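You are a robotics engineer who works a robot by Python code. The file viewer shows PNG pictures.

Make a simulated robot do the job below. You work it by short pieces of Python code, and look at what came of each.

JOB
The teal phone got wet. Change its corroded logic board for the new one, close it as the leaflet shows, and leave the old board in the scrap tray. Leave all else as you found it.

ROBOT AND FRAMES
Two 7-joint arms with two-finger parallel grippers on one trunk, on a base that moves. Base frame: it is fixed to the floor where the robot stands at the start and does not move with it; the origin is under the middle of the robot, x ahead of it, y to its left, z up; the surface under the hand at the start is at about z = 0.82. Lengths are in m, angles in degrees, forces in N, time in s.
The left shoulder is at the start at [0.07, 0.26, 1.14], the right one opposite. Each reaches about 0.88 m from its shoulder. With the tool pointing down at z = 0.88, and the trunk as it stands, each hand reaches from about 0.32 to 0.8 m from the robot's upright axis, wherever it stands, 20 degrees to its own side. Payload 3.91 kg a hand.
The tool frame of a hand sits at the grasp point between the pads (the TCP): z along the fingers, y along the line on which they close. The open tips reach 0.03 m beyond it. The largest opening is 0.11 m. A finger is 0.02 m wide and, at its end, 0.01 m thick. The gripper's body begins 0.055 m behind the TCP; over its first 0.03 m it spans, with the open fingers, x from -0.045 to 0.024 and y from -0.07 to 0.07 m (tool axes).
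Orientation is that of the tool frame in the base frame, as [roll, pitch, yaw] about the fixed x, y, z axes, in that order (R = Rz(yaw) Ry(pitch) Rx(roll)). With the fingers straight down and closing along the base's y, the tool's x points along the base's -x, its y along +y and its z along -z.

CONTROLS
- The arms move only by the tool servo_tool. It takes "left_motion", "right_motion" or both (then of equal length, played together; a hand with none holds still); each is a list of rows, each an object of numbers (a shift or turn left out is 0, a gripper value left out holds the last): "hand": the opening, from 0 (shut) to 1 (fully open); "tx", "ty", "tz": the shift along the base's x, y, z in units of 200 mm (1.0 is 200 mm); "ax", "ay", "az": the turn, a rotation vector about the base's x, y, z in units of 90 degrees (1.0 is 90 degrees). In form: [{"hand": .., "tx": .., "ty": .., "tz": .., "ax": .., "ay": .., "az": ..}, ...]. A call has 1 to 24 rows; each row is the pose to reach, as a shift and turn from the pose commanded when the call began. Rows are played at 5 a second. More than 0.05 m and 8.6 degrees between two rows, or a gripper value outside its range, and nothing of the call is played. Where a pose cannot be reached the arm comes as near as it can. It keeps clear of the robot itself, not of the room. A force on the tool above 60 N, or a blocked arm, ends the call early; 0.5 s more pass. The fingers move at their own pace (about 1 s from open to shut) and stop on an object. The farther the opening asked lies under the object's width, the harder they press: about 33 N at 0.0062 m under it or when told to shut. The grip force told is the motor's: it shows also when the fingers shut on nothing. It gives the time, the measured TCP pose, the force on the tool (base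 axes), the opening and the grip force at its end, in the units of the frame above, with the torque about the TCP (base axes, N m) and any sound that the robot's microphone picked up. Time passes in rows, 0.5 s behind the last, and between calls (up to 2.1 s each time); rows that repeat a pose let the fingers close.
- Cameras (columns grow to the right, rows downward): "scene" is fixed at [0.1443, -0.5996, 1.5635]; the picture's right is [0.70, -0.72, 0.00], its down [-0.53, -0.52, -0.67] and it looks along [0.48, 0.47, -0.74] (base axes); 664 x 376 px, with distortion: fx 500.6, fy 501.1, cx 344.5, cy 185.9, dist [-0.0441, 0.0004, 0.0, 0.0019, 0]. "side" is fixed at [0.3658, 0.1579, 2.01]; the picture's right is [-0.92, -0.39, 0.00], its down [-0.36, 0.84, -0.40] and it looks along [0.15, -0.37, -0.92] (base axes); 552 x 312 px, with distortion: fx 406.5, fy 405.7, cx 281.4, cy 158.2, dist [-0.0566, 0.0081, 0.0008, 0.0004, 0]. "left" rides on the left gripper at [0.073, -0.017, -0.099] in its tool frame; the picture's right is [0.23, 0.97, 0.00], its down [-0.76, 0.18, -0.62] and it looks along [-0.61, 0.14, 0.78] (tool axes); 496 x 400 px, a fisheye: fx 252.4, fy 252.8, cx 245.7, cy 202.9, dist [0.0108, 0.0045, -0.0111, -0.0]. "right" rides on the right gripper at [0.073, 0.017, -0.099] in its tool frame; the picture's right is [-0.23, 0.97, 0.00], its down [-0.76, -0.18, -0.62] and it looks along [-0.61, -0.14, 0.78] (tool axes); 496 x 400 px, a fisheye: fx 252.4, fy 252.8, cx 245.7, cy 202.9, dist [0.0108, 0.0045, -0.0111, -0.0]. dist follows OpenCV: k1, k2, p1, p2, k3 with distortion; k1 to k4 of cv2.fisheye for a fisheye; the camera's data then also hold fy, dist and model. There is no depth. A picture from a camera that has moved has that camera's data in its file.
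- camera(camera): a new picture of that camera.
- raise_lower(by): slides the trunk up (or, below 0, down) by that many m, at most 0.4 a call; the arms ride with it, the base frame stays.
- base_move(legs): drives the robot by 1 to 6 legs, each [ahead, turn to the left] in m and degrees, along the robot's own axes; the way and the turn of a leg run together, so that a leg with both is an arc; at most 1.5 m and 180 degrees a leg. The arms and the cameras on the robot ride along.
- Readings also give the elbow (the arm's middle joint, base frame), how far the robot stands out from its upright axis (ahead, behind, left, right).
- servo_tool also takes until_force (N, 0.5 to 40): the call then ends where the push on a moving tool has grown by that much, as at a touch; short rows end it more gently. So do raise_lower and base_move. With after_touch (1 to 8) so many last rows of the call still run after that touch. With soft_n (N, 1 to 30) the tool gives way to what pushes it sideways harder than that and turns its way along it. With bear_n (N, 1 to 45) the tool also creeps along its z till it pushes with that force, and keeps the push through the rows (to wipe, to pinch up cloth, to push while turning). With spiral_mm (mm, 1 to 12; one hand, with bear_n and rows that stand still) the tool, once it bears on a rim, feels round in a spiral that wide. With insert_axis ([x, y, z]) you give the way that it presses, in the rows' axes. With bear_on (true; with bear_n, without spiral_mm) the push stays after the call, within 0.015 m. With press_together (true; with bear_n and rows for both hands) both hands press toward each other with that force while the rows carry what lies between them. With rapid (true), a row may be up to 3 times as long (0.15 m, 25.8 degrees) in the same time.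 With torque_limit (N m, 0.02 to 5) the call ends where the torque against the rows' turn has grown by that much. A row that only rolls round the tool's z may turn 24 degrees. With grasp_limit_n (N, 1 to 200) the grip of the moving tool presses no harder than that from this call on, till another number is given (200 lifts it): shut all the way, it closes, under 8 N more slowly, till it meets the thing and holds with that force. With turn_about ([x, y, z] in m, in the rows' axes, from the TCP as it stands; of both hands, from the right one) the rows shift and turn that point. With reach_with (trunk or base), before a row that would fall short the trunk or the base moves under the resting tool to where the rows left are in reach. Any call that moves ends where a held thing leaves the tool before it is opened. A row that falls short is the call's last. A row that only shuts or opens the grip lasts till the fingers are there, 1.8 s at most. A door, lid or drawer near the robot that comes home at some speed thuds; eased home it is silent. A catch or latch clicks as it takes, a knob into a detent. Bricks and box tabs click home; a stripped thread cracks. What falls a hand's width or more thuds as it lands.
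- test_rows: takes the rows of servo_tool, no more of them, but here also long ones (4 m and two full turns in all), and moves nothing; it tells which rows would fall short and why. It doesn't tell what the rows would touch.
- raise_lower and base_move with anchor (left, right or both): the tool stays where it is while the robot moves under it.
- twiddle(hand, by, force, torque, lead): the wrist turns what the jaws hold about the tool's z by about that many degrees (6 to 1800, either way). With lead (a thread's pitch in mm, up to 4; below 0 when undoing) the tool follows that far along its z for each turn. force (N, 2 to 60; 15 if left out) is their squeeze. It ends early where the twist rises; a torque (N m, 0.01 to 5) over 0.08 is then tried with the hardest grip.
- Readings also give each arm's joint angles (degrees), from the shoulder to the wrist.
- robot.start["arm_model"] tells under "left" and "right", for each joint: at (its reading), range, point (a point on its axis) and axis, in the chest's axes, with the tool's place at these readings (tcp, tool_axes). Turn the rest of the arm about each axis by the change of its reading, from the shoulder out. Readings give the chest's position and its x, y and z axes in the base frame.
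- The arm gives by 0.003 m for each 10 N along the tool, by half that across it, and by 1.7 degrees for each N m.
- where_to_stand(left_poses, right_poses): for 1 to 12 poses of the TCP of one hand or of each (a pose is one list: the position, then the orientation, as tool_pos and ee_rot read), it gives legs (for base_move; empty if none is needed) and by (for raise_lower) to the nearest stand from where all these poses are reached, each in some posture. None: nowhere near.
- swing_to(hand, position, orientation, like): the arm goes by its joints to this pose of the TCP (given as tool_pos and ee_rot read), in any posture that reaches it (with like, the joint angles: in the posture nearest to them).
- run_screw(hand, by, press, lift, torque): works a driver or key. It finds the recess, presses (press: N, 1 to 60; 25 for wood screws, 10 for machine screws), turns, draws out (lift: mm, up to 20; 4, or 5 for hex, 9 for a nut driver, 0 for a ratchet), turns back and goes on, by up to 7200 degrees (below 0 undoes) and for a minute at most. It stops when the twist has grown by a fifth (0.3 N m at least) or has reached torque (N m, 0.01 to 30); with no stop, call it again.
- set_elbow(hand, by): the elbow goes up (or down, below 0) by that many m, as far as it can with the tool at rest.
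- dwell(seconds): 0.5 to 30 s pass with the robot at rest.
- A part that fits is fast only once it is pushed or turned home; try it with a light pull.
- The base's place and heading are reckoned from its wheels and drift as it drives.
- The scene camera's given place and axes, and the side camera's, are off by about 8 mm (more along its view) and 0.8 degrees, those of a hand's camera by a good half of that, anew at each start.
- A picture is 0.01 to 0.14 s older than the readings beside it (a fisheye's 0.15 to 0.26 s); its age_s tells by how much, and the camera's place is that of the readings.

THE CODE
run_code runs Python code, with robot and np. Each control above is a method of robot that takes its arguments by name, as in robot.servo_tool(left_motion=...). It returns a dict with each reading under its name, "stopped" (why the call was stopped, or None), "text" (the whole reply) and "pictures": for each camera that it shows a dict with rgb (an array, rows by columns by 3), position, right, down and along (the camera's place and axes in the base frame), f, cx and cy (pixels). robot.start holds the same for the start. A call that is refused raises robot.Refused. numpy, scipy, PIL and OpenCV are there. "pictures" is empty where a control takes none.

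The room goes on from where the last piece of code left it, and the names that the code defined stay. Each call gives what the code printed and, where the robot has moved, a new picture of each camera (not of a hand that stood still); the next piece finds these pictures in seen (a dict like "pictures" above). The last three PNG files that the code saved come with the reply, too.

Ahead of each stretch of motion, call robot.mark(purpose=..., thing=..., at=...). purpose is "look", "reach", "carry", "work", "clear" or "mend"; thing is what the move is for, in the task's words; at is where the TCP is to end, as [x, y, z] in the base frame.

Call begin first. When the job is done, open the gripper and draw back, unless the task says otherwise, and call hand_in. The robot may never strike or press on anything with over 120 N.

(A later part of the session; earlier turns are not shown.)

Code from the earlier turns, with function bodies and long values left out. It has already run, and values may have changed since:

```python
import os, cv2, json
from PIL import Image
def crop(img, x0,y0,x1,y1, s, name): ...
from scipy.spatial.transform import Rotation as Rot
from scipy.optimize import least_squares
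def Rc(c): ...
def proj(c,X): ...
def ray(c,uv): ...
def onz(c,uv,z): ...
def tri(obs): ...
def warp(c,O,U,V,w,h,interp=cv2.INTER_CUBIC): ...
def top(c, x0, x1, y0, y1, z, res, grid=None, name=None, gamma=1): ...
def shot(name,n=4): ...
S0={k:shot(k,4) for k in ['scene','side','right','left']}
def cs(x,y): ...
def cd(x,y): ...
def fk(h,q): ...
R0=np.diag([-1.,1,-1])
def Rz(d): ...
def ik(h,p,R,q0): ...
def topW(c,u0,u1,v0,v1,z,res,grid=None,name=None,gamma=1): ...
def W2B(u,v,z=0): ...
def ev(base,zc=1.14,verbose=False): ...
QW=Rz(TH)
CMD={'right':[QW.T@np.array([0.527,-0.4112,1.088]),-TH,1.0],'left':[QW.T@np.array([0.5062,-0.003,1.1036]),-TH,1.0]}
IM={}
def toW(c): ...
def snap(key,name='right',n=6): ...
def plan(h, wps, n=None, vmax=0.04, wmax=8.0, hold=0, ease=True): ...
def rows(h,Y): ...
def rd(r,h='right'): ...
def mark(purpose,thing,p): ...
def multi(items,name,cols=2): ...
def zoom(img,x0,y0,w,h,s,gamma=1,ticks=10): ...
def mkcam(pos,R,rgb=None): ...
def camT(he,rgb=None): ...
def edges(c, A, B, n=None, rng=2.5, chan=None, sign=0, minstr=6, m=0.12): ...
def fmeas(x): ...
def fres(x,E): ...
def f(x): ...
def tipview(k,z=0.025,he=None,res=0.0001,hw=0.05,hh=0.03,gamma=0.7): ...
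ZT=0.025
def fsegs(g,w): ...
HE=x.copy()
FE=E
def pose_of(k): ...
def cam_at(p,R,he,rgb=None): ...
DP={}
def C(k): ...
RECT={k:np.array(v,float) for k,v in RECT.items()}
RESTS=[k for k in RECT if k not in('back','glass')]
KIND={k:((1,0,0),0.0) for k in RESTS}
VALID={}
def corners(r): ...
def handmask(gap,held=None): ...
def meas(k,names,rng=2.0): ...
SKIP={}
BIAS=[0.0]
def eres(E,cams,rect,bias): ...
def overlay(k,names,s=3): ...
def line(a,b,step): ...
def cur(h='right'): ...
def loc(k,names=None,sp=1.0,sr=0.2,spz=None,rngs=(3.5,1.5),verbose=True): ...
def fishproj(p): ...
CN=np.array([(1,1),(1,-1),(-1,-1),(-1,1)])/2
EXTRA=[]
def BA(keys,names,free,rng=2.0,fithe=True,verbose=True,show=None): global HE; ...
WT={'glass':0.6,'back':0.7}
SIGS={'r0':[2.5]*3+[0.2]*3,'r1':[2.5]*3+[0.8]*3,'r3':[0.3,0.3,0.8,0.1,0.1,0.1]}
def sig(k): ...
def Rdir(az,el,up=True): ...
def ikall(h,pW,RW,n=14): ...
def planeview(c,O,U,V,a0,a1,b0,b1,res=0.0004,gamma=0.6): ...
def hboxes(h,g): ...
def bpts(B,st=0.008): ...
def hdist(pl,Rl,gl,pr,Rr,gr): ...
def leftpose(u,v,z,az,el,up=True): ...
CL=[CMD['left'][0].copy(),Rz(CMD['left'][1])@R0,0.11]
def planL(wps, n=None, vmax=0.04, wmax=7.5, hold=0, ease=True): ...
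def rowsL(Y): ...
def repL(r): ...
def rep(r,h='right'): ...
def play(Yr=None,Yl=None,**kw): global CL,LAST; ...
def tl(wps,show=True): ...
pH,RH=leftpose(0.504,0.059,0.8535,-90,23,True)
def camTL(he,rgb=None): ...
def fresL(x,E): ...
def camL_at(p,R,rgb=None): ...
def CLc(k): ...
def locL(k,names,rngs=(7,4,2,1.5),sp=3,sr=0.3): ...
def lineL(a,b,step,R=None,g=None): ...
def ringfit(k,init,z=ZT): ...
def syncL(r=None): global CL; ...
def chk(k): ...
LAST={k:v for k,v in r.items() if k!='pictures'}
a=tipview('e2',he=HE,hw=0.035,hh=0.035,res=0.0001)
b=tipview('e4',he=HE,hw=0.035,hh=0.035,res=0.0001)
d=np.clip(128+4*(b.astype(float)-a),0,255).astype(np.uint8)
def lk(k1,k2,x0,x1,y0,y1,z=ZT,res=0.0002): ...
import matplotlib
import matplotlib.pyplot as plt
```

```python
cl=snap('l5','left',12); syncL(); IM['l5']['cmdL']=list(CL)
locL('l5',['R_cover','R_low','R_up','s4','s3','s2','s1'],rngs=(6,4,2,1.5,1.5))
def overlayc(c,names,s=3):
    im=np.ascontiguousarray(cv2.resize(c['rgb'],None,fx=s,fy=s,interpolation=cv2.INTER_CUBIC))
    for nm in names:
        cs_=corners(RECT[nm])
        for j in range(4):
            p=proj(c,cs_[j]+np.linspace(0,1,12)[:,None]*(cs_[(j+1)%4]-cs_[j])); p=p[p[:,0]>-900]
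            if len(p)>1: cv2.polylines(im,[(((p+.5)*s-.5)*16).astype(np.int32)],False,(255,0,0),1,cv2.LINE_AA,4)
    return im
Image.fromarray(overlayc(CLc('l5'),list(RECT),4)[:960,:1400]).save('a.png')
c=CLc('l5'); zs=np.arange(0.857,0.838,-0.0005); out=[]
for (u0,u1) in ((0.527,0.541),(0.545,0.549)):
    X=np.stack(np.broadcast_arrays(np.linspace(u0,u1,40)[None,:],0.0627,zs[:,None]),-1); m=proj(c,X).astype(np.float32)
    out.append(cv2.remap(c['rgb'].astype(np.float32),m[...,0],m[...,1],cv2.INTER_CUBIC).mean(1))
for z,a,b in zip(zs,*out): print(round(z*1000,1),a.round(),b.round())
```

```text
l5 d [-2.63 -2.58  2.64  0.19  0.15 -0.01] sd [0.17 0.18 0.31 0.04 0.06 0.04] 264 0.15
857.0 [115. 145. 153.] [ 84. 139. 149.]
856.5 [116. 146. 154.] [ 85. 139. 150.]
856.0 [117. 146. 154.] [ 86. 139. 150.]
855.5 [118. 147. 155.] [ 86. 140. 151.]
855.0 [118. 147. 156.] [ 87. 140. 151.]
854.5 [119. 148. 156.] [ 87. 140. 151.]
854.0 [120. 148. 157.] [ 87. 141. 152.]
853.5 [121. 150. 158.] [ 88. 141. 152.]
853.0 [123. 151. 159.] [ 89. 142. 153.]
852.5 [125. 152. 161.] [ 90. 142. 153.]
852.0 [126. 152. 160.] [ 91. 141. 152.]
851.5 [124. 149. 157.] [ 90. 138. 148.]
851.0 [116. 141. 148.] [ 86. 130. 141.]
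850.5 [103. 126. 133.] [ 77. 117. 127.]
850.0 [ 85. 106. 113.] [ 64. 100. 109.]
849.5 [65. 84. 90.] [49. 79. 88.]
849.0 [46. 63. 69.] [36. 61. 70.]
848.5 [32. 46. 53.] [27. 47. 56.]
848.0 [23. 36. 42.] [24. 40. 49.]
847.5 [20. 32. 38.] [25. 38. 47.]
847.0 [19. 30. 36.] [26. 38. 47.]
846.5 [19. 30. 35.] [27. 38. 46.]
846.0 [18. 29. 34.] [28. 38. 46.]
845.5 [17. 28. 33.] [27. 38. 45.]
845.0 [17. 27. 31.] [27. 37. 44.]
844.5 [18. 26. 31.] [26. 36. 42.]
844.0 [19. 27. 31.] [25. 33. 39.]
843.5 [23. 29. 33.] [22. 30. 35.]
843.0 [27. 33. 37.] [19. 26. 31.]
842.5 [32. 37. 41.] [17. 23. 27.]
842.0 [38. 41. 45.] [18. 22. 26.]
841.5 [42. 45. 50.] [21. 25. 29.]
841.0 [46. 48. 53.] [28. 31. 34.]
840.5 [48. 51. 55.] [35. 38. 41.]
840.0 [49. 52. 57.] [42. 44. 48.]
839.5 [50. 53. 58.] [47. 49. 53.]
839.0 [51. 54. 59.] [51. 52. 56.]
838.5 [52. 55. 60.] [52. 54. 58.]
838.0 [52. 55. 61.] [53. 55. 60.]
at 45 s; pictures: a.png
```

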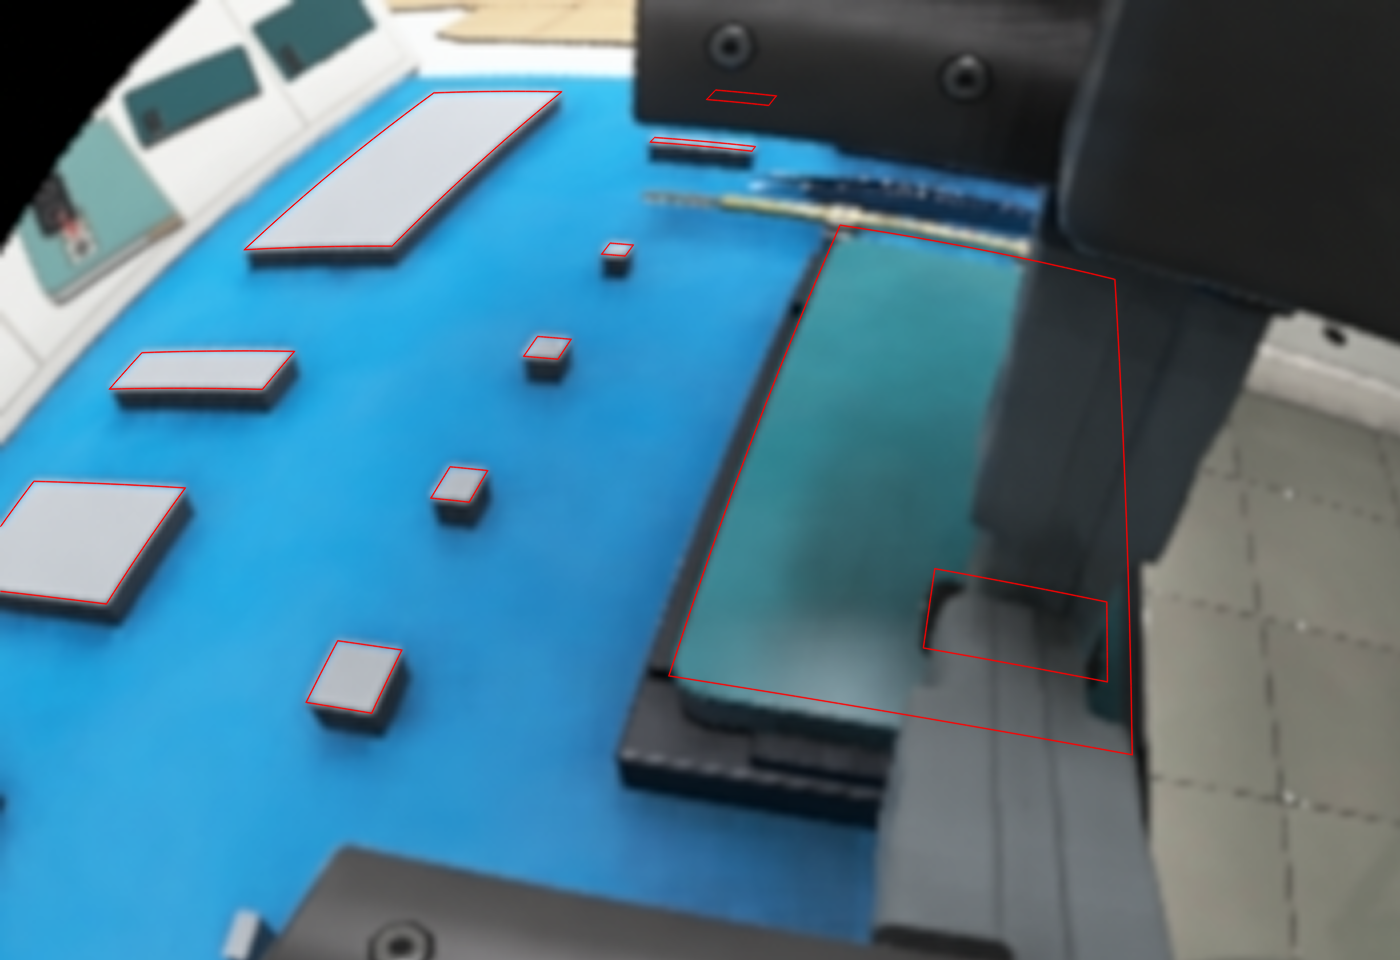

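```python
def Rbase(k): return IM[k]['Rb'] if 'Rb' in IM[k] else Rz(IM[k]['cmd'][1])@R0
def pose_of(k):
    p=IM[k]['cmd'][0]; d=DP.get(k,np.zeros(6))
    return p+d[:3]/1000, Rot.from_rotvec(np.radians(d[3:])).as_matrix()@Rbase(k)
def asright(k,c,polys):
    t=camT(HE); R=Rc(c).T@Rc(t); IM[k]['Rb']=R; IM[k]['cmd']=[c['position']-R@t['position'],0,0]; SIGS[k]=[5]*3+[1]*3; DP[k]=np.zeros(6)
    M=np.zeros((400,496),np.uint8)
    for p in polys: cv2.fillPoly(M,[np.array(p,np.int32)],1)
    IM[k]['mask']=cv2.dilate(M,np.ones((7,7),np.uint8))>0; IM[k]['left']=True
body=[[85,208],[420,255],[496,400],[0,400],[0,330]]
asright('l5',CLc('l5'),[body,[[155,0],[158,32],[255,50],[238,140],[226,150],[215,240],[330,250],[496,250],[496,0]]])
asright('l2',CLc('l2'),[body,[[155,0],[155,55],[208,62],[204,160],[225,165],[215,240],[330,250],[496,250],[496,0]]])
def meas(k,names,rng=2.0):
    c=C(k); M=IM[k]['mask'] if 'mask' in IM[k] else handmask(IM[k]['read']['right_finger_gap'],IM[k].get('held')); E=[]
    for nm in names:
        if nm in VALID and not VALID[nm](k): continue
        cs_=corners(RECT[nm]); ctr=np.mean(cs_,0)
        for j in range(4):
            A,B=cs_[j],cs_[(j+1)%4]
            if SKIP.get(nm) and j in SKIP[nm]: continue
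            ts=np.linspace(0,1,21); ok=proj(c,A+ts[:,None]*(B-A))[:,0]>-900
            if ok.sum()<4: continue
            t0,t1=ts[ok][0],ts[ok][-1]; A2,B2=A+t0*(B-A),A+t1*(B-A)
            mid=(A2+B2)/2; inw=proj(c,mid+0.01*(ctr-(A+B)/2))-proj(c,mid); d=proj(c,mid+0.01*(B-A))-proj(c,mid)
            sg=np.sign(-d[1]*inw[0]+d[0]*inw[1]); ch,m=KIND[nm]
            t,uv,nn,st=edges(c,A2,B2,rng=rng,chan=ch,sign=sg if ch else 0,minstr=8 if IM[k].get('left') else 12,m=m)
            if len(t)==0: continue
            ok=~M[uv[:,1].round().astype(int),uv[:,0].round().astype(int)]
            if IM[k].get('left'): uv=uv+nn*sg*LB*(1 if nm in RESTS else 0)
            if ok.any(): E.append((k,nm,j,(t0+t*(t1-t0))[ok],uv[ok],nn[ok]*sg))
    return E
LB=0.1
import inspect
src=open('/dev/null').read() if False else None
def BA(keys,names,free,rng=2.0,fithe=True,verbose=True,show=None):
    global HE
    E=sum([meas(k,names,rng) for k in keys],[])
    ki=np.concatenate([np.full(len(e[3]),keys.index(e[0])) for e in E]); ni=np.concatenate([np.full(len(e[3]),names.index(e[1])) for e in E])
    ab=np.concatenate([CN[e[2]]+e[3][:,None]*(CN[(e[2]+1)%4]-CN[e[2]]) for e in E]); UV=np.concatenate([e[4] for e in E]); NN=np.concatenate([e[5] for e in E])
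    isr=np.array([n in RESTS for n in names])[ni]
    w=np.concatenate([np.full(len(e[3]),1/0.35*min(1,np.sqrt(8/len(e[3])))*WT.get(e[1],1)*(0.6 if IM[e[0]].get('left') else 1)) for e in E])
    fr=[n for n in free if n in RESTS]; fo=[n for n in free if n not in RESTS]
    x0=np.r_[HE,BIAS[0],RECT['s4'][4],RECT['s4'][5],np.concatenate([DP.get(k,np.zeros(6)) for k in keys]),*[RECT[n][:4] for n in fr],*[RECT[n] for n in fo]]
    P0=np.array([IM[k]['cmd'][0] for k in keys]); RR0=np.array([Rbase(k) for k in keys]); nk=len(keys)
    SG=np.array([sig(k) for k in keys])
    def unpack(x):
        he=x[:7] if fithe else HE; dp=x[10:10+6*nk].reshape(nk,6); i=10+6*nk; rect=dict(RECT)
        for n in fr: rect[n]=np.r_[x[i:i+4],x[8],x[9]]; i+=4
        for n in fo: rect[n]=x[i:i+6]; i+=6
        return he,dp,rect
    def er(x):
        he,dp,rect=unpack(x); c=camT(he)
        Rt=Rot.from_rotvec(np.radians(dp[:,3:])).as_matrix()@RR0; pt=P0+dp[:,:3]/1000
        pc=pt+Rt@c['position']; Rcam=Rc(c)@Rt.transpose(0,2,1)
        A=np.array([rect[n] for n in names])[ni]; an=np.radians(A[:,5]); a=ab[:,0]*A[:,2]; b=ab[:,1]*A[:,3]
        X=np.stack([A[:,0]+a*np.cos(an)-b*np.sin(an),A[:,1]+a*np.sin(an)+b*np.cos(an),A[:,4]],1)/1000
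        uv=fishproj(np.einsum('nij,nj->ni',Rcam[ki],X-pc[ki]))
        return ((uv-UV)*NN).sum(1)-isr*(x[7] if fr else BIAS[0]),he,dp,rect,pt+Rt@np.array([0,0,ZT])
    def f(x):
        e,he,dp,rect,tips=er(x); e=e*w
        r=[np.sign(e)*np.sqrt(2*(np.sqrt(1+4*e*e)-1))/2]
        if fithe: r+=[np.concatenate(fres(he,FE))/0.5,he[:3]/4,he[3:6]/0.45]
        r+=[(dp/SG).ravel(),(x-x0)/20,[x[7]/0.3]]
        tp=dict(zip(keys,tips*1000))
        for g in EXTRA:
            try: r.append(np.atleast_1d(g(rect,tp)))
            except KeyError: pass
        return np.concatenate(r)
    s=least_squares(f,x0,max_nfev=12,x_scale='jac'); e,he,dp,rect,tips=er(s.x)
    HE=np.array(he); DP.update({k:d.copy() for k,d in zip(keys,dp)}); RECT.update({n:np.array(v) for n,v in rect.items()})
    if fr: BIAS[0]=s.x[7]
    if verbose:
        print('HE',HE.round(2),'bias',round(BIAS[0],2))
        for i,k in enumerate(keys): print(k,DP[k].round(2),(ki==i).sum(),'mad',np.median(np.abs(e[ki==i])).round(2),'tip',(tips[i]*1000).round(1))
        for n in (free if show is None else show): print(n,RECT[n].round(2))
SAVE=(dict(RECT),HE.copy(),dict(DP))
EXTRA.clear(); VALID['glass']=lambda k:k in('r0','r1','r2','r3'); KIND['back']=((0,0.5,0.5),0.12)
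K=['r0','r1','r2','r3','l2','l5']
RECT['back'][4]=852
BA(K,list(RECT),list(RECT),rng=3.5,verbose=False);BA(K,list(RECT),list(RECT),rng=2,verbose=False); BA(K,list(RECT),list(RECT),rng=1.5)
```

```text
HE [-2.18  2.4   1.76  0.01  0.41  0.33 19.17] bias 0.24
r0 [ 0.11  1.17 -0.51  0.15 -0.09  0.06] 382 mad 0.09 tip [ 645.  -174.7 1062.5]
r1 [ 0.14 -0.48  0.61  0.03  0.15  0.44] 391 mad 0.07 tip [535.1  -0.5 955.6]
r2 [ 0.09  0.4  -0.   -0.05  0.05 -0.  ] 328 mad 0.06 tip [504.1  42.4 868. ]
r3 [-0.09 -0.41 -0.02 -0.06  0.   -0.02] 277 mad 0.05 tip [503.2  38.4 853.2]
l2 [-0.39  0.87  0.76  0.11  0.02 -0.01] 314 mad 0.13 tip [506.5  81.7 882.7]
l5 [-0.22  0.6   0.26  0.08 -0.01  0.  ] 297 mad 0.11 tip [512.2  65.  865.1]
R_cover [ 714.01 -148.77   55.63  127.9   838.33   -0.04]
R_low [714.43 -23.41  55.77  15.56 838.33  -0.04]
R_up [714.66  36.66  55.8   33.78 838.33  -0.04]
R_batt [715.08 127.    43.81  59.8  838.33  -0.04]
R_flex [713.92 212.47  93.18   7.25 838.33  -0.04]
s4 [617.45  61.94  13.66  13.75 838.33  -0.04]
s3 [617.3   11.75   8.65   9.61 838.33  -0.04]
s2 [617.09 -38.34   8.57   8.51 838.33  -0.04]
s1 [617.01 -88.39   6.54   6.41 838.33  -0.04]
R_brk [ 616.75 -168.5    34.63    4.04  838.33   -0.04]
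R_glass [ 616.8  -218.57   23.05   11.3   838.33   -0.04]
t3 [617.72 162.06   3.94  15.19 838.33  -0.04]
back [520.99 -12.97  72.43 152.46 849.84  -0.02]
glass [503.98  39.82  30.73  18.31 851.33   0.14]
at 45 s; pictures: none, as the robot has not moved
```

```python
def fsegs2(g,x):
    w=x[6]/1000; g=g+x[7]/1000; S=[]
    for sy in (-1,1):
        S.append(([w/2,sy*g/2,ZT],[-w/2,sy*g/2,ZT])); S.append(([-w/2,sy*g/2,ZT],[-w/2,sy*g/2,-0.015]))
        S.append(([w/2,sy*g/2,ZT],[w/2,sy*(g/2+0.0045),ZT]))
    return S
FIM=[(IM['r0']['rgb'],0.11),(S0['right']['rgb'],0.11),(IM['r2']['rgb'],0.042),(IM['r3']['rgb'],0.038),(IM['g8']['rgb'],0.0358),(IM['g3']['rgb'],0.0349)]
def fres2(x,E):
    c=camT(x); out=[]
    for g,j,t,uv,nn in E:
        A,B=map(np.array,fsegs2(g,x)[j]); out.append(((proj(c,A+t[:,None]*(B-A))-uv)*nn).sum(1))
    return out
x=np.r_[HE,1.0]
for it in range(3):
    E=[]
    for im,g in FIM:
        for j,(A,B) in enumerate(fsegs2(g,x)):
            t,uv,nn,st=edges(camT(x,im),A,B,rng=1.5,minstr=7)
            if len(t) and not (g<0.05 and j in(3,4)): E.append((g,j,t,uv,nn))
    s=least_squares(lambda x:np.r_[np.concatenate(fres2(x,E))/0.3,x[:3]/4,x[3:6]/0.45],x,loss='soft_l1'); x=s.x
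print(x.round(2),np.sqrt(np.diag(np.linalg.inv(s.jac.T@s.jac))).round(2))
for e,r_ in zip(E,fres2(x,E)): print(e[0],e[1],len(r_),r_.mean().round(2),r_.std().round(2))
XF=x;EF=E
Image.fromarray(zoom(IM['r3']['rgb'],175,135,135,80,11,0.55,0)).save('a.png')
```

```text
[-0.55  2.32  0.28 -0.1   0.12  0.26 19.55  1.67] [0.35 0.3  0.38 0.09 0.18 0.09 0.1  0.18]
0.11 0 13 0.06 0.11
0.11 1 24 -0.05 0.12
0.11 2 3 0.3 0.11
0.11 3 13 -0.05 0.29
0.11 4 24 -0.08 0.25
0.11 5 3 -0.28 0.17
0.11 0 13 0.12 0.15
0.11 1 24 -0.05 0.11
0.11 2 3 0.12 0.06
0.11 3 14 0.05 0.06
0.11 4 25 0.01 0.13
0.11 5 2 0.23 0.37
0.042 0 5 -0.2 0.69
0.042 1 18 0.17 0.18
0.042 2 1 0.11 0.0
0.042 5 4 0.15 0.07
0.038 0 1 -1.27 0.0
0.038 1 23 0.07 0.5
0.038 5 4 0.25 0.06
0.0358 0 8 -0.35 0.4
0.0358 1 20 -0.06 0.3
0.0358 5 4 0.12 0.17
0.0349 0 3 -0.8 0.26
0.0349 1 24 0.01 0.33
0.0349 5 4 -0.07 0.1
at 45 s; pictures: a.png
```

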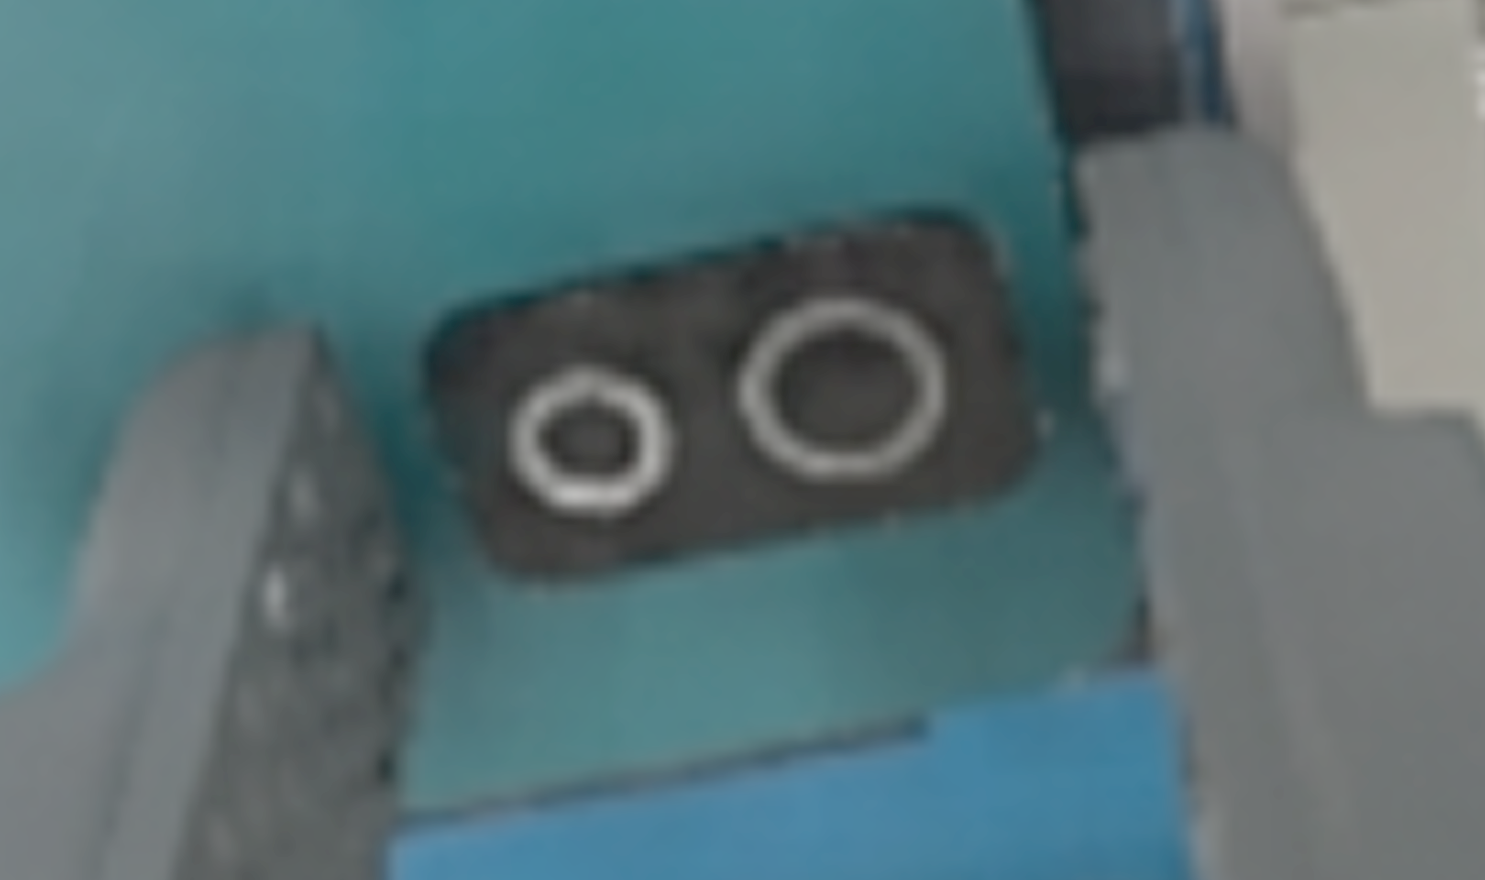

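```python
FE=EF
def fres(x,E): return fres2(np.r_[x[:7],1.67],E)
dz=HE[2]-XF[2]; HE=XF[:7].copy()
for n in RECT: RECT[n][4]+=dz
for k in ('l2','l5'): SIGS[k]=[8]*3+[1.5]*3
EXTRA[:]=[lambda rect,tp:(rect['back'][4]-tp['r3'][2])/1.0]
BA(K,list(RECT),list(RECT),rng=3.5,verbose=False);BA(K,list(RECT),list(RECT),rng=2,verbose=False); BA(K,list(RECT),list(RECT),rng=1.5)
for k in ('e0','e2','g3','g8'): loc(k,RESTS,spz=3)
c=snap('g10'); CMD['right']=[np.array([0.5030,0.0385,0.8795]),90,0.0]; IM['g10']['cmd'][0]=CMD['right'][0].copy(); IM['g10']['held']=(-0.05,0.01,-0.016,0.016); loc('g10',RESTS,spz=3)
print(rd(LAST)[0], CL[0])
Image.fromarray(top(C('g10'),0.47,0.57,-0.05,0.08,RECT['back'][4]/1000,0.0001,0.01,gamma=0.6)).save('a.png')
```

```text
HE [-1.06  2.35 -0.02 -0.11  0.38  0.29 19.65] bias 0.25
r0 [ 0.62  1.39 -2.38  0.09 -0.07  0.04] 379 mad 0.09 tip [ 645.5 -174.5 1060.6]
r1 [ 0.11 -0.23 -0.06  0.05  0.13  0.44] 392 mad 0.07 tip [535.1  -0.2 954.9]
r2 [ 0.09  0.38  0.02 -0.05  0.01 -0.  ] 329 mad 0.06 tip [504.1  42.4 868. ]
r3 [-0.1  -0.39  0.08 -0.06 -0.05 -0.02] 277 mad 0.05 tip [503.2  38.4 853.3]
l2 [-1.09 -2.72  0.66  0.12 -0.02  0.07] 314 mad 0.13 tip [505.9  78.1 882.6]
l5 [-0.95 -2.97  0.35  0.09 -0.06  0.1 ] 297 mad 0.11 tip [511.5  61.4 865.2]
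R_cover [ 712.08 -148.76   55.12  126.9   840.98   -0.02]
R_low [712.45 -24.35  55.27  15.44 840.98  -0.02]
R_up [712.65  35.28  55.26  33.52 840.98  -0.02]
R_batt [713.04 124.99  43.36  59.42 840.98  -0.02]
R_flex [712.46 209.94  93.54   7.15 840.98  -0.02]
s4 [616.26  60.36  13.55  13.65 840.98  -0.02]
s3 [616.14  10.51   8.57   9.53 840.98  -0.02]
s2 [615.95 -39.23   8.5    8.44 840.98  -0.02]
s1 [615.88 -88.92   6.47   6.35 840.98  -0.02]
R_brk [ 615.63 -168.4    34.33    4.    840.98   -0.02]
R_glass [ 615.7  -218.08   22.85   11.19  840.98   -0.02]
t3 [616.46 159.89   3.9   15.08 840.98  -0.02]
back [520.52 -14.08  71.93 151.45 852.49   0.02]
glass [503.59  38.33  30.54  18.2  854.     0.13]
e0 d [-0.25 -0.03  0.89  0.03 -0.18 -0.02] sd [0.14 0.14 0.22 0.06 0.05 0.04] n 176 mad 0.03 tip [503.53  38.78 853.09]
e2 d [-0.31 -0.1  -1.37  0.07 -0.18  0.  ] sd [0.14 0.15 0.23 0.06 0.05 0.04] n 176 mad 0.04 tip [503.47  38.73 853.23]
g3 d [ 0.29 -0.66  2.37 -0.04  0.05  0.04] sd [0.14 0.15 0.23 0.06 0.05 0.04] n 175 mad 0.04 tip [503.66  38.52 853.27]
g8 d [-0.91 -0.07  2.08 -0.06 -0.04  0.02] sd [0.14 0.15 0.23 0.06 0.05 0.04] n 173 mad 0.04 tip [502.81  38.71 853.08]
g10 d [-0.08  0.14  0.43  0.07 -0.14  0.02] sd [0.14 0.15 0.23 0.06 0.05 0.04] n 179 mad 0.03 tip [502.98  38.68 854.93]
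[0.50463679 0.0400443  0.8786    ] [0.51093987 0.0819463  0.868     ]
at 45 s; pictures: a.png
```

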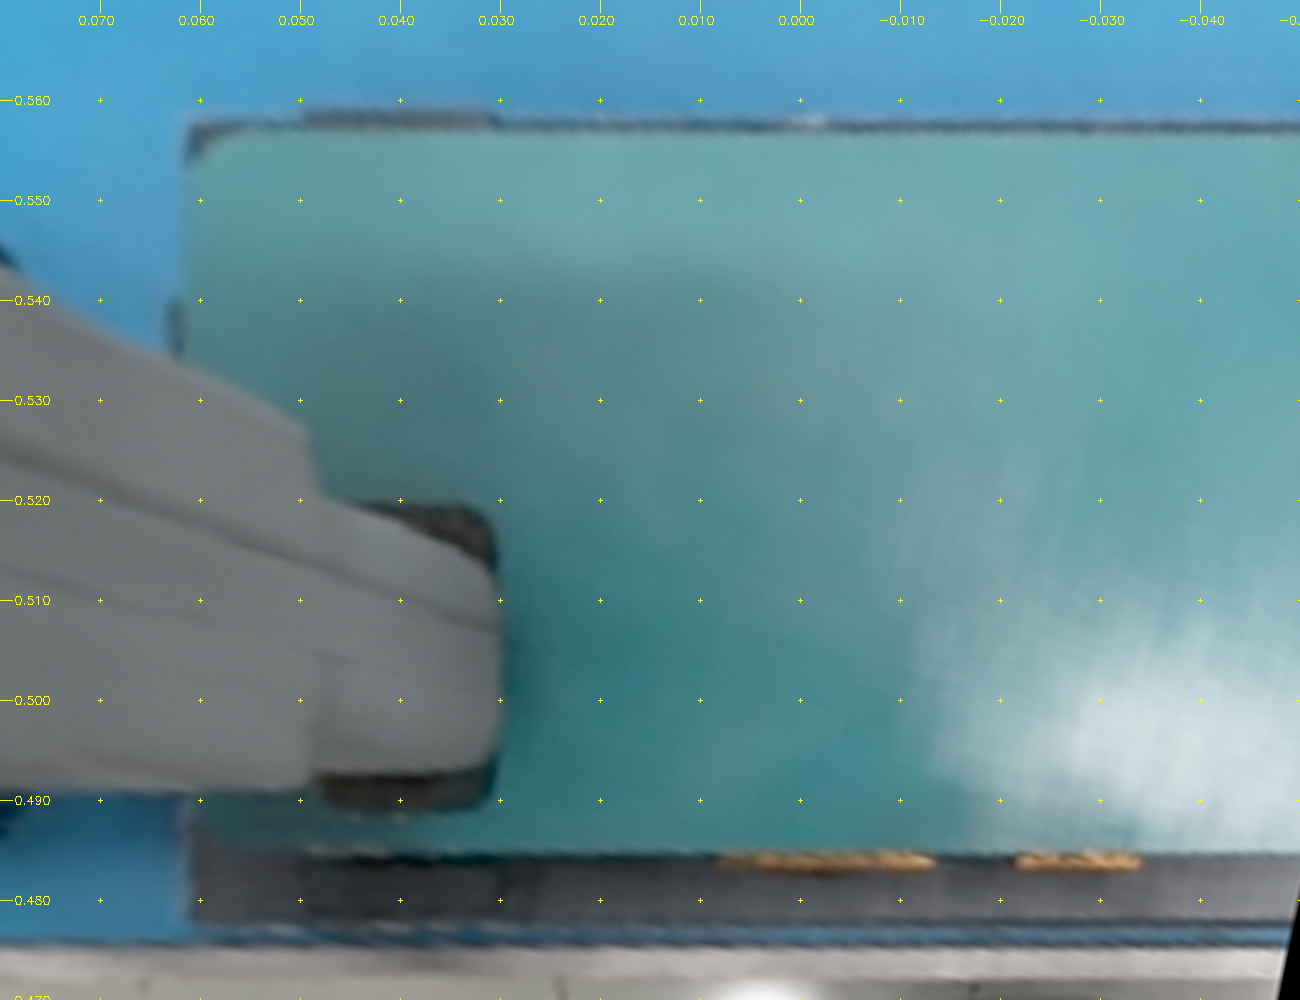

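```python
CORR=np.zeros(2)   # tilt correction (deg about u, v) to blend into the next right-hand call
def rows(h,Y):
    p0,y0,_=CMD[h]; out=[]; n=len(Y)
    for i,y in enumerate(Y):
        t=QW@(y[:3]-p0)/0.2; w=min(1,(i+1)/max(1,min(n,3)))
        rv=(Rot.from_rotvec(np.radians([CORR[0]*w,CORR[1]*w,0]))*Rot.from_rotvec([0,0,np.radians(y[3]-y0)])).as_rotvec()
        a=QW@rv/(np.pi/2)
        out.append(dict(hand=float(np.clip(y[4]/0.11,0,1)),tx=float(t[0]),ty=float(t[1]),tz=float(t[2]),ax=float(a[0]),ay=float(a[1]),az=float(a[2])))
    return out
_play=play
def play(Yr=None,Yl=None,**kw):
    if Yr is not None and len(Yr)>24 and np.any(CORR): CORR[:]=0
    r=_play(Yr,Yl,**kw)
    if Yr is not None: CORR[:]=0
    return r
LOFF=np.array([0.0003,-0.0024,0.0051])
def lp(u,v,z,el,az=-90):
    R=Rdir(az,el,True); return np.array([u,v,z])/1000-LOFF+R[:,0]*0.0096-R[:,2]*0.030,R
def ledge(): return (CL[0]+LOFF-CL[1][:,0]*0.0096+CL[1][:,2]*0.030)*1000
def Ltrue(p): return p+LOFF+np.array([0,0,-0.005])   # for clearance checks against the right hand's CMD frame
print(ledge())
CMD['right']=[np.array([0.5030,0.0386,0.8799]),90,0.0]; CORR[:]=(-0.07,0.12)
Yr=plan('right',[(0.506,0.030,0.886,90,0.01),(0.5205,-0.014,0.8835,90,0.080)],n=7,hold=5)
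YL=planL([(*lp(512,58,858,24),0.01),(*lp(520.5,52,859,26),0.07),(*lp(520.5,30,855,28),0.081),(*lp(520.5,16.5,849,28),0.080)],n=11,hold=1)
print([round(hdist(Ltrue(p),R,g,y[:3],Rz(90)@R0,y[4])) for (p,R,g),y in zip(YL,Yr)])
print(robot.test_rows(right_motion=rows('right',Yr),left_motion=rowsL(YL))['text'])
for p,R,g in YL: print(((p+LOFF-R[:,0]*0.0096+R[:,2]*0.030)*1000).round(1),round(g,3))
```

```text
[511.51868831  54.86638164 853.53002474]
[9, 16, 25, 34, 39, 39, 35, 27, 21, 17, 14, 14]
every row is in reach
[511.5  56.4 855.1] 0.001
[511.6  57.4 856.7] 0.004
[511.9  57.9 857.9] 0.009
[514.7  57.1 858.6] 0.029
[519.9  53.6 859.1] 0.064
[520.5  47.3 858.4] 0.075
[520.5  37.1 856.5] 0.08
[520.5  29.  854.7] 0.081
[520.5  23.6 852.9] 0.081
[520.5  19.6 850.9] 0.081
[520.5  16.5 849. ] 0.08
[520.5  16.5 849. ] 0.08
at 45 s; pictures: scene, side
```

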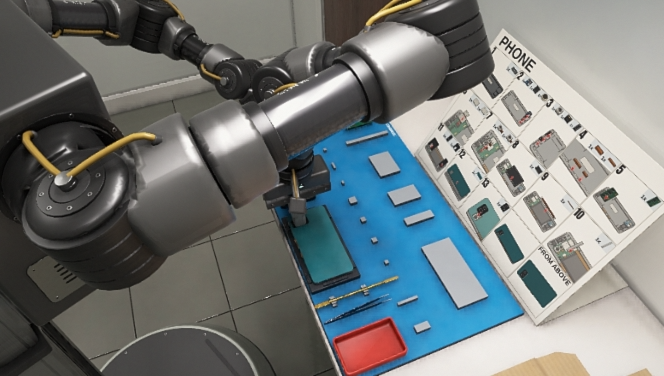

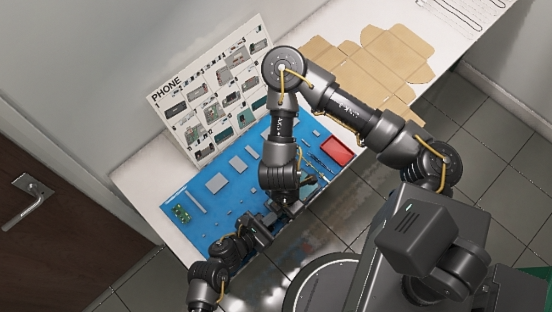

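```python
YL=[(p,R,0.081 if i>=2 else g) for i,(p,R,g) in enumerate(YL)]
mark('reach','back cover of the teal phone',Yr[-1])
r=play(Yr,YL)
c=snap('b0'); IM['b0']['held']=(-0.08,-0.012,-0.06,0.06); loc('b0',RESTS,spz=2)
cl=snap('l6','left')
Image.fromarray(tipview('b0',he=HE,hw=0.06,hh=0.08,res=0.00013)).save('a.png')
```

```text
r t 47.7 W [522.6 -12.6 883.1] cmd [520.5 -14.  883.5] 90.0 rot [-0.2  0.  89.6] F [ 0.6 -0.6  0.5] T [0.0, -0.01, -0.02] gap 0.0799 grip 0.0
L t 47.7 W [520.3  39.9 865.2] cmd [520.2  40.9 866.5] rot err [-0.   0.4 -0.3] F [-0.8  0.4  0. ] gap 0.0805 q [65.0, 7.5, -97.2, 90.6, -28.7, 12.2, -126.7] elbow [0.39 0.46 1.05]
b0 d [-0.04  0.21 -0.04  0.17 -0.12 -0.07] sd [0.16 0.15 0.34 0.07 0.08 0.04] n 135 mad 0.06 tip [520.51 -13.71 858.46]
at 48 s; pictures: scene, right, left, side, a.png
```

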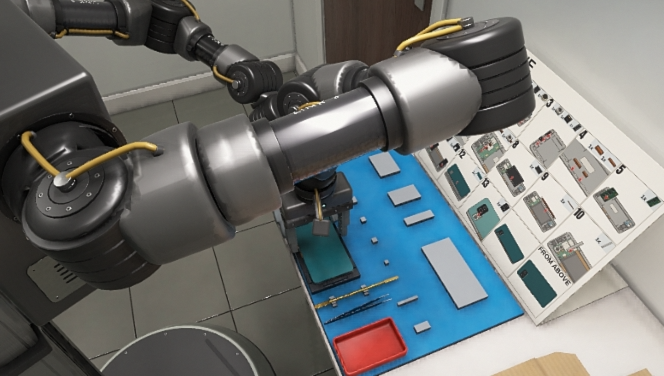

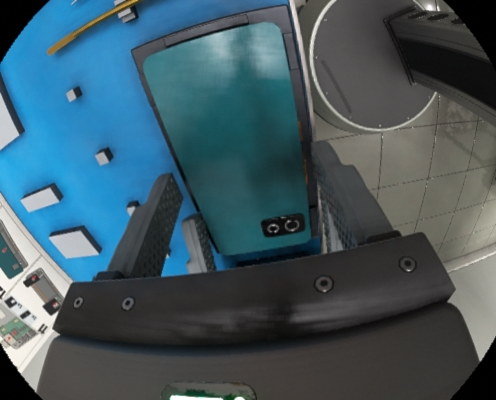

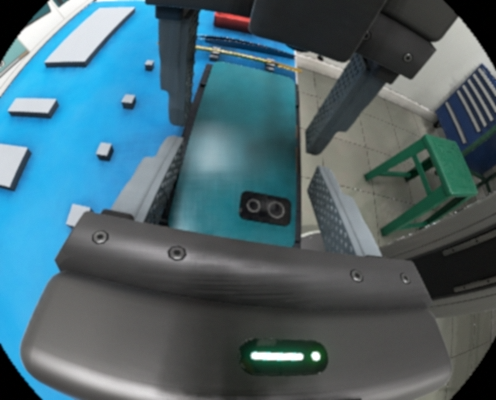

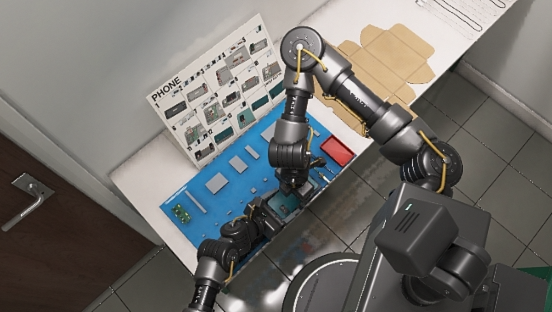

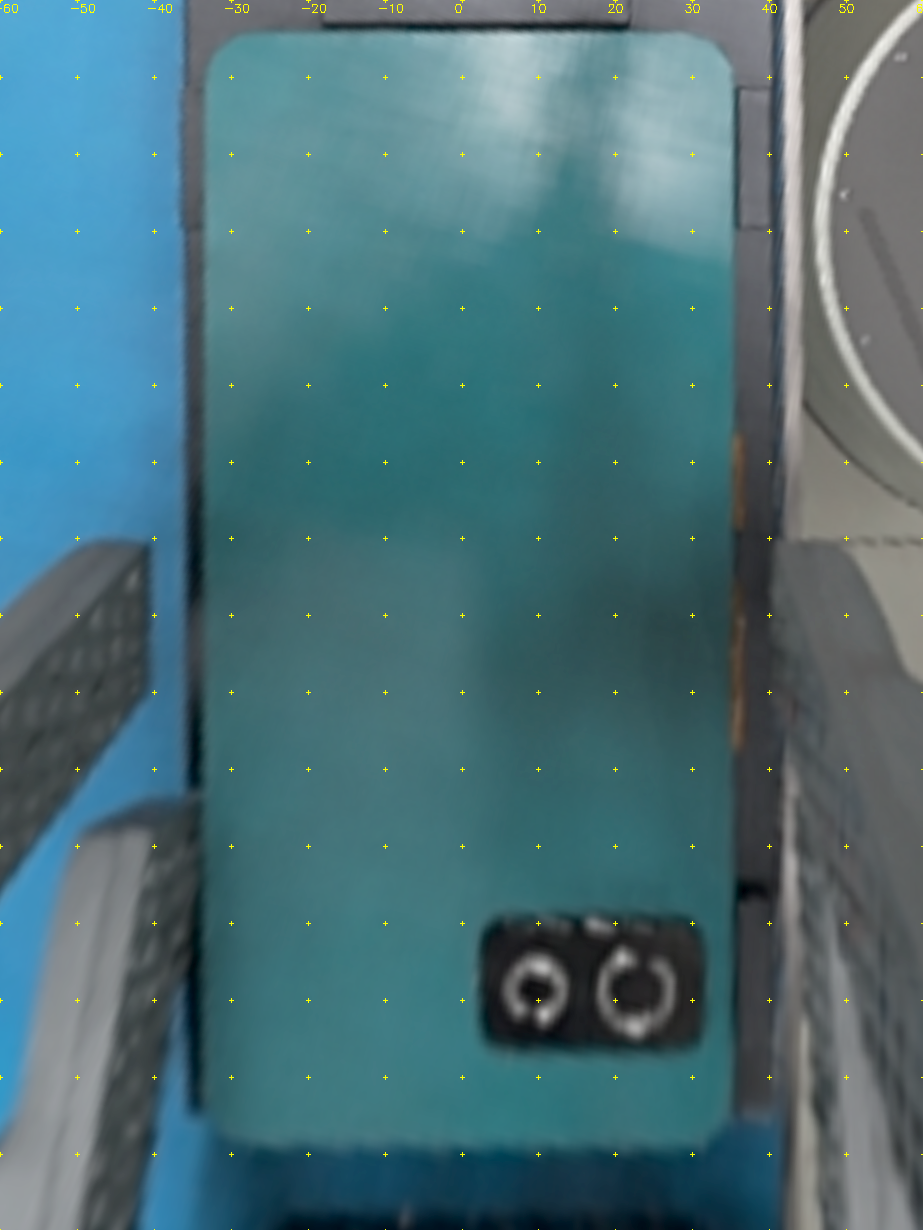

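```python
p0=CL[0].copy(); p1=p0+[0.001,0,-0.002]; p2=p1+[0,0,-0.007]
YL=lineL(p0,p1,0.002,g=0.0775)+lineL(p1,p2,0.001,g=0.0775)
mark('work','teal phone (hold the frame)',p1+[0,0,-0.003])
r=play(None,YL,until_force=2.5)
print(ledge())
```

```text
L t 49.6 W [521.4  42.  860.7] cmd [521.2  40.9 857.5] rot err [-0.   0.3 -0.3] F [-0.2 -0.5  0.6] gap 0.0779 q [64.7, 7.4, -97.4, 89.9, -28.5, 12.5, -127.2] elbow [0.38 0.46 1.05]
   > stopped in row 7 (left hand): the force on the tool changed by as much as was asked; the commanded pose now lies on the row's line, as far along as the tool got
STOPPED
[521.5  16.5 840. ]
at 50 s; pictures: scene, left, side
```

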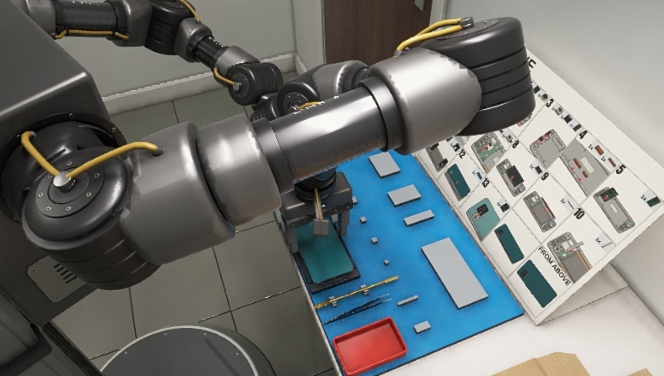

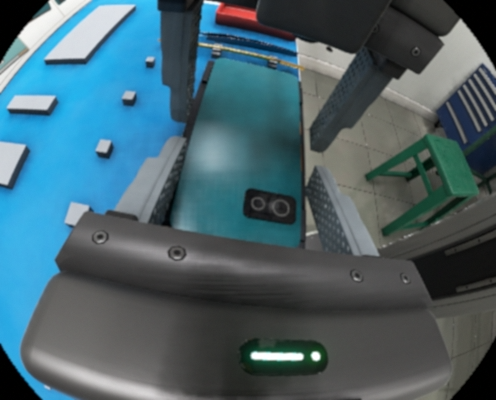

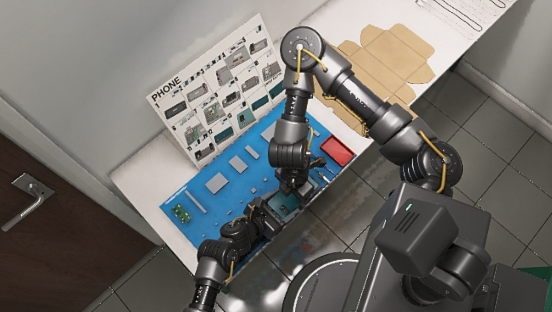

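```python
CL[0][2]=0.8618
p0=CL[0].copy(); YL=[(p0,CL[1],0.0)]*4+lineL(p0,p0+[0,0,-0.007],0.002,g=0.0); YL+=[YL[-1]]*2
a=cur(); b=np.array([0.5205,-0.0142,0.8772,90,0.0765])
Yr=line(a,b,0.0012); CORR[:]=(-0.12,0.1)
mark('reach','back cover of the teal phone',b)
r=play(Yr,YL,grasp_limit_n=18); print(r['left_gripper_force'])
c=snap('b1'); IM['b1']['held']=(-0.08,-0.012,-0.06,-0.03); loc('b1',RESTS,spz=2); loc('b1',RESTS+['back'],spz=2)
Image.fromarray(tipview('b1',he=HE,hw=0.06,hh=0.04,res=0.0001)).save('a.png')
```

```text
r t 51.7 W [522.4 -10.7 876.5] cmd [520.5 -14.2 877.2] 90.0 rot [-0.1  0.  89.6] F [-1.2 -1.   0.2] T [0.03, -0.02, -0.02] gap 0.0762 grip 0.0
L t 51.7 W [523.2  41.6 861.3] cmd [521.2  40.9 854.8] rot err [-0.8 -0.   0.3] F [ 5.6  1.5 14.4] gap 0.0719 q [64.2, 7.5, -97.3, 89.5, -27.7, 12.9, -127.8] elbow [0.38 0.46 1.04]
   > left_mean force: [5.11, -1.03, 14.67]
   > right_mean force: [0.43, -0.31, 0.34]
16.7
b1 d [-0.26  0.51 -0.46  0.16 -0.06 -0.09] sd [0.17 0.14 0.33 0.08 0.08 0.04] n 127 mad 0.06 tip [520.26 -13.62 851.74]
b1 d [ 0.08  0.54 -0.86  0.16 -0.11 -0.07] sd [0.05 0.04 0.07 0.04 0.03 0.02] n 206 mad 0.09 tip [520.63 -13.59 851.34]
at 52 s; pictures: scene, right, left, side, a.png
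```

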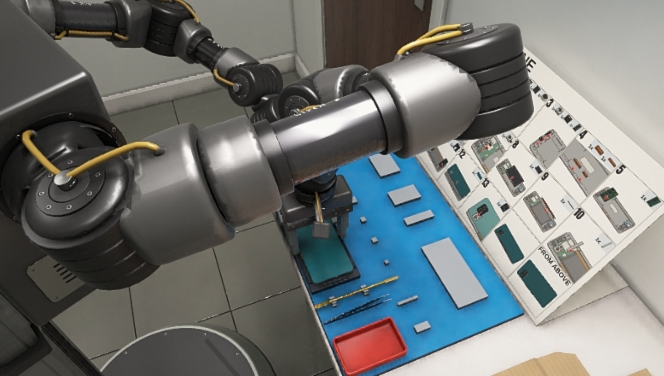

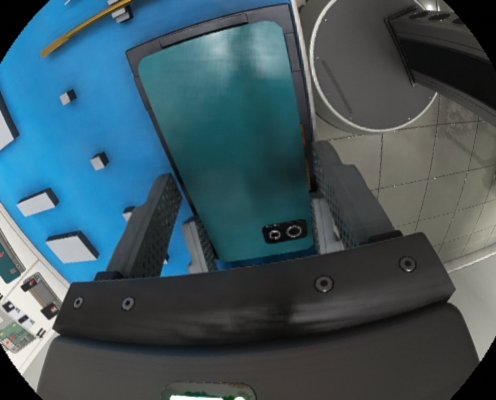

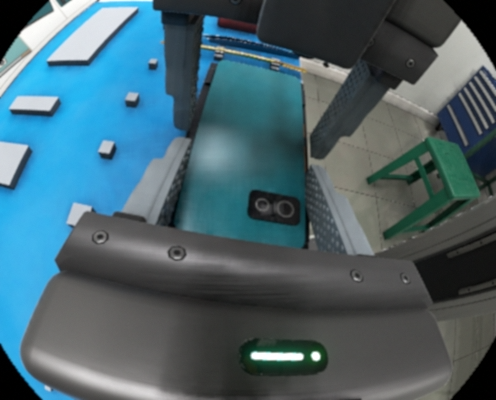

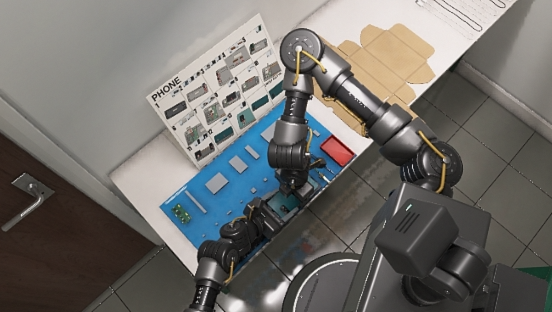

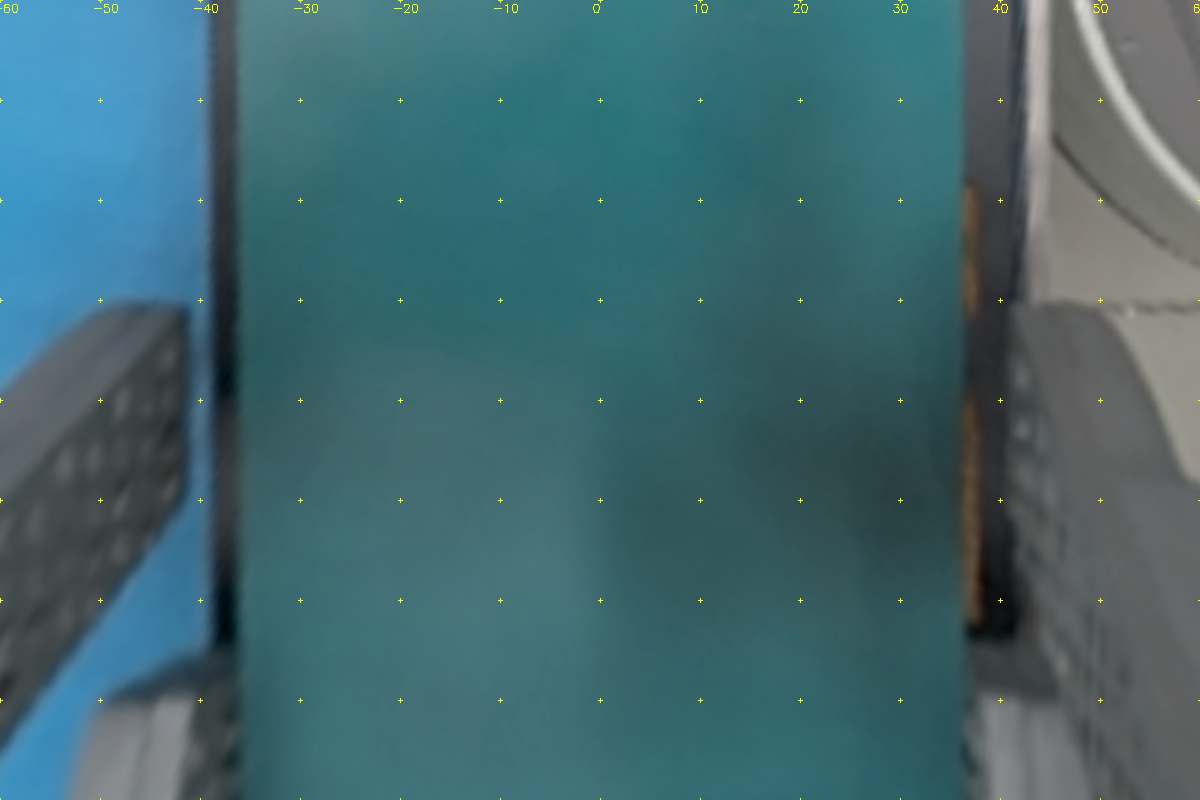

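```python
p0=CL[0].copy(); YL=lineL(p0,p0+[0.0016,0,-0.002],0.002); YL+=[YL[-1]]*2
y=cur(); y[2]+=0.0005; y[1]-=0.0003
r=play(np.array([y]*4),YL)
c=snap('b2'); IM['b2']['held']=(-0.08,-0.012,-0.06,-0.03); loc('b2',RESTS,spz=2); loc('b2',RESTS+['back'],spz=2)
y=cur(); y[4]=0
r=play(np.array([y]*4),grasp_limit_n=200); repL(r); print(r['left_gripper_force'])
c=snap('back_A'); IM['back_A']['held']=(-0.08,-0.012,-0.06,-0.03); loc('back_A',RESTS,spz=2); loc('back_A',RESTS+['back'],spz=2)
Image.fromarray(tipview('back_A',he=HE,hw=0.06,hh=0.04,res=0.0001)).save('a.png')
```

```text
r t 53.3 W [523.7 -13.1 877.3] cmd [520.5 -14.5 877.7] 90.0 rot [-0.2  0.  89.6] F [-0.2 -1.   0.7] T [0.0, 0.0, -0.02] gap 0.0762 grip 0.0
L t 53.3 W [523.2  41.6 861.2] cmd [522.8  40.9 852.8] rot err [-1.  -0.1  0.2] F [ 1.1  3.7 18.8] gap 0.0719 q [64.1, 7.4, -97.3, 89.2, -27.6, 13.3, -127.9] elbow [0.38 0.46 1.04]
   > left_mean force: [2.42, 2.54, 19.29]
   > right_mean force: [-0.2, 0.06, 0.18]
b2 d [-0.88  1.05 -0.3   0.13 -0.13 -0.07] sd [0.18 0.15 0.35 0.08 0.08 0.04] n 127 mad 0.06 tip [519.67 -13.39 852.4 ]
b2 d [-0.52  1.08 -0.62  0.14 -0.15 -0.04] sd [0.05 0.04 0.07 0.04 0.03 0.02] n 214 mad 0.09 tip [520.04 -13.36 852.08]
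r t 55.1 W [523.2 -12.9 877.7] cmd [520.5 -14.5 877.7] 90.0 rot [-0.1  0.1 89.6] F [-0.2  1.4  1.5] T [0.02, -0.04, -0.01] gap 0.0 grip 25.7
   > left_mean force: [2.4, 1.96, 18.89]
   > right_mean force: [0.1, 0.25, 1.85]
L t 55.1 W [523.2  41.6 861.1] cmd [522.8  40.9 852.8] rot err [-1.1 -0.1  0.1] F [ 1.4  2.5 19.2] gap 0.0719 q [64.1, 7.4, -97.3, 89.1, -27.6, 13.4, -128.0] elbow [0.38 0.46 1.04]
16.3
back_A d [-0.22  0.85  0.32  0.07 -0.07 -0.12] sd [0.12 0.13 0.21 0.06 0.05 0.04] n 173 mad 0.06 tip [520.31 -13.62 853.02]
back_A d [ 0.08  0.81  0.26  0.13 -0.02 -0.08] sd [0.04 0.04 0.11 0.04 0.04 0.02] n 232 mad 0.09 tip [520.59 -13.63 852.96]
at 55 s; pictures: scene, right, side, a.png
```

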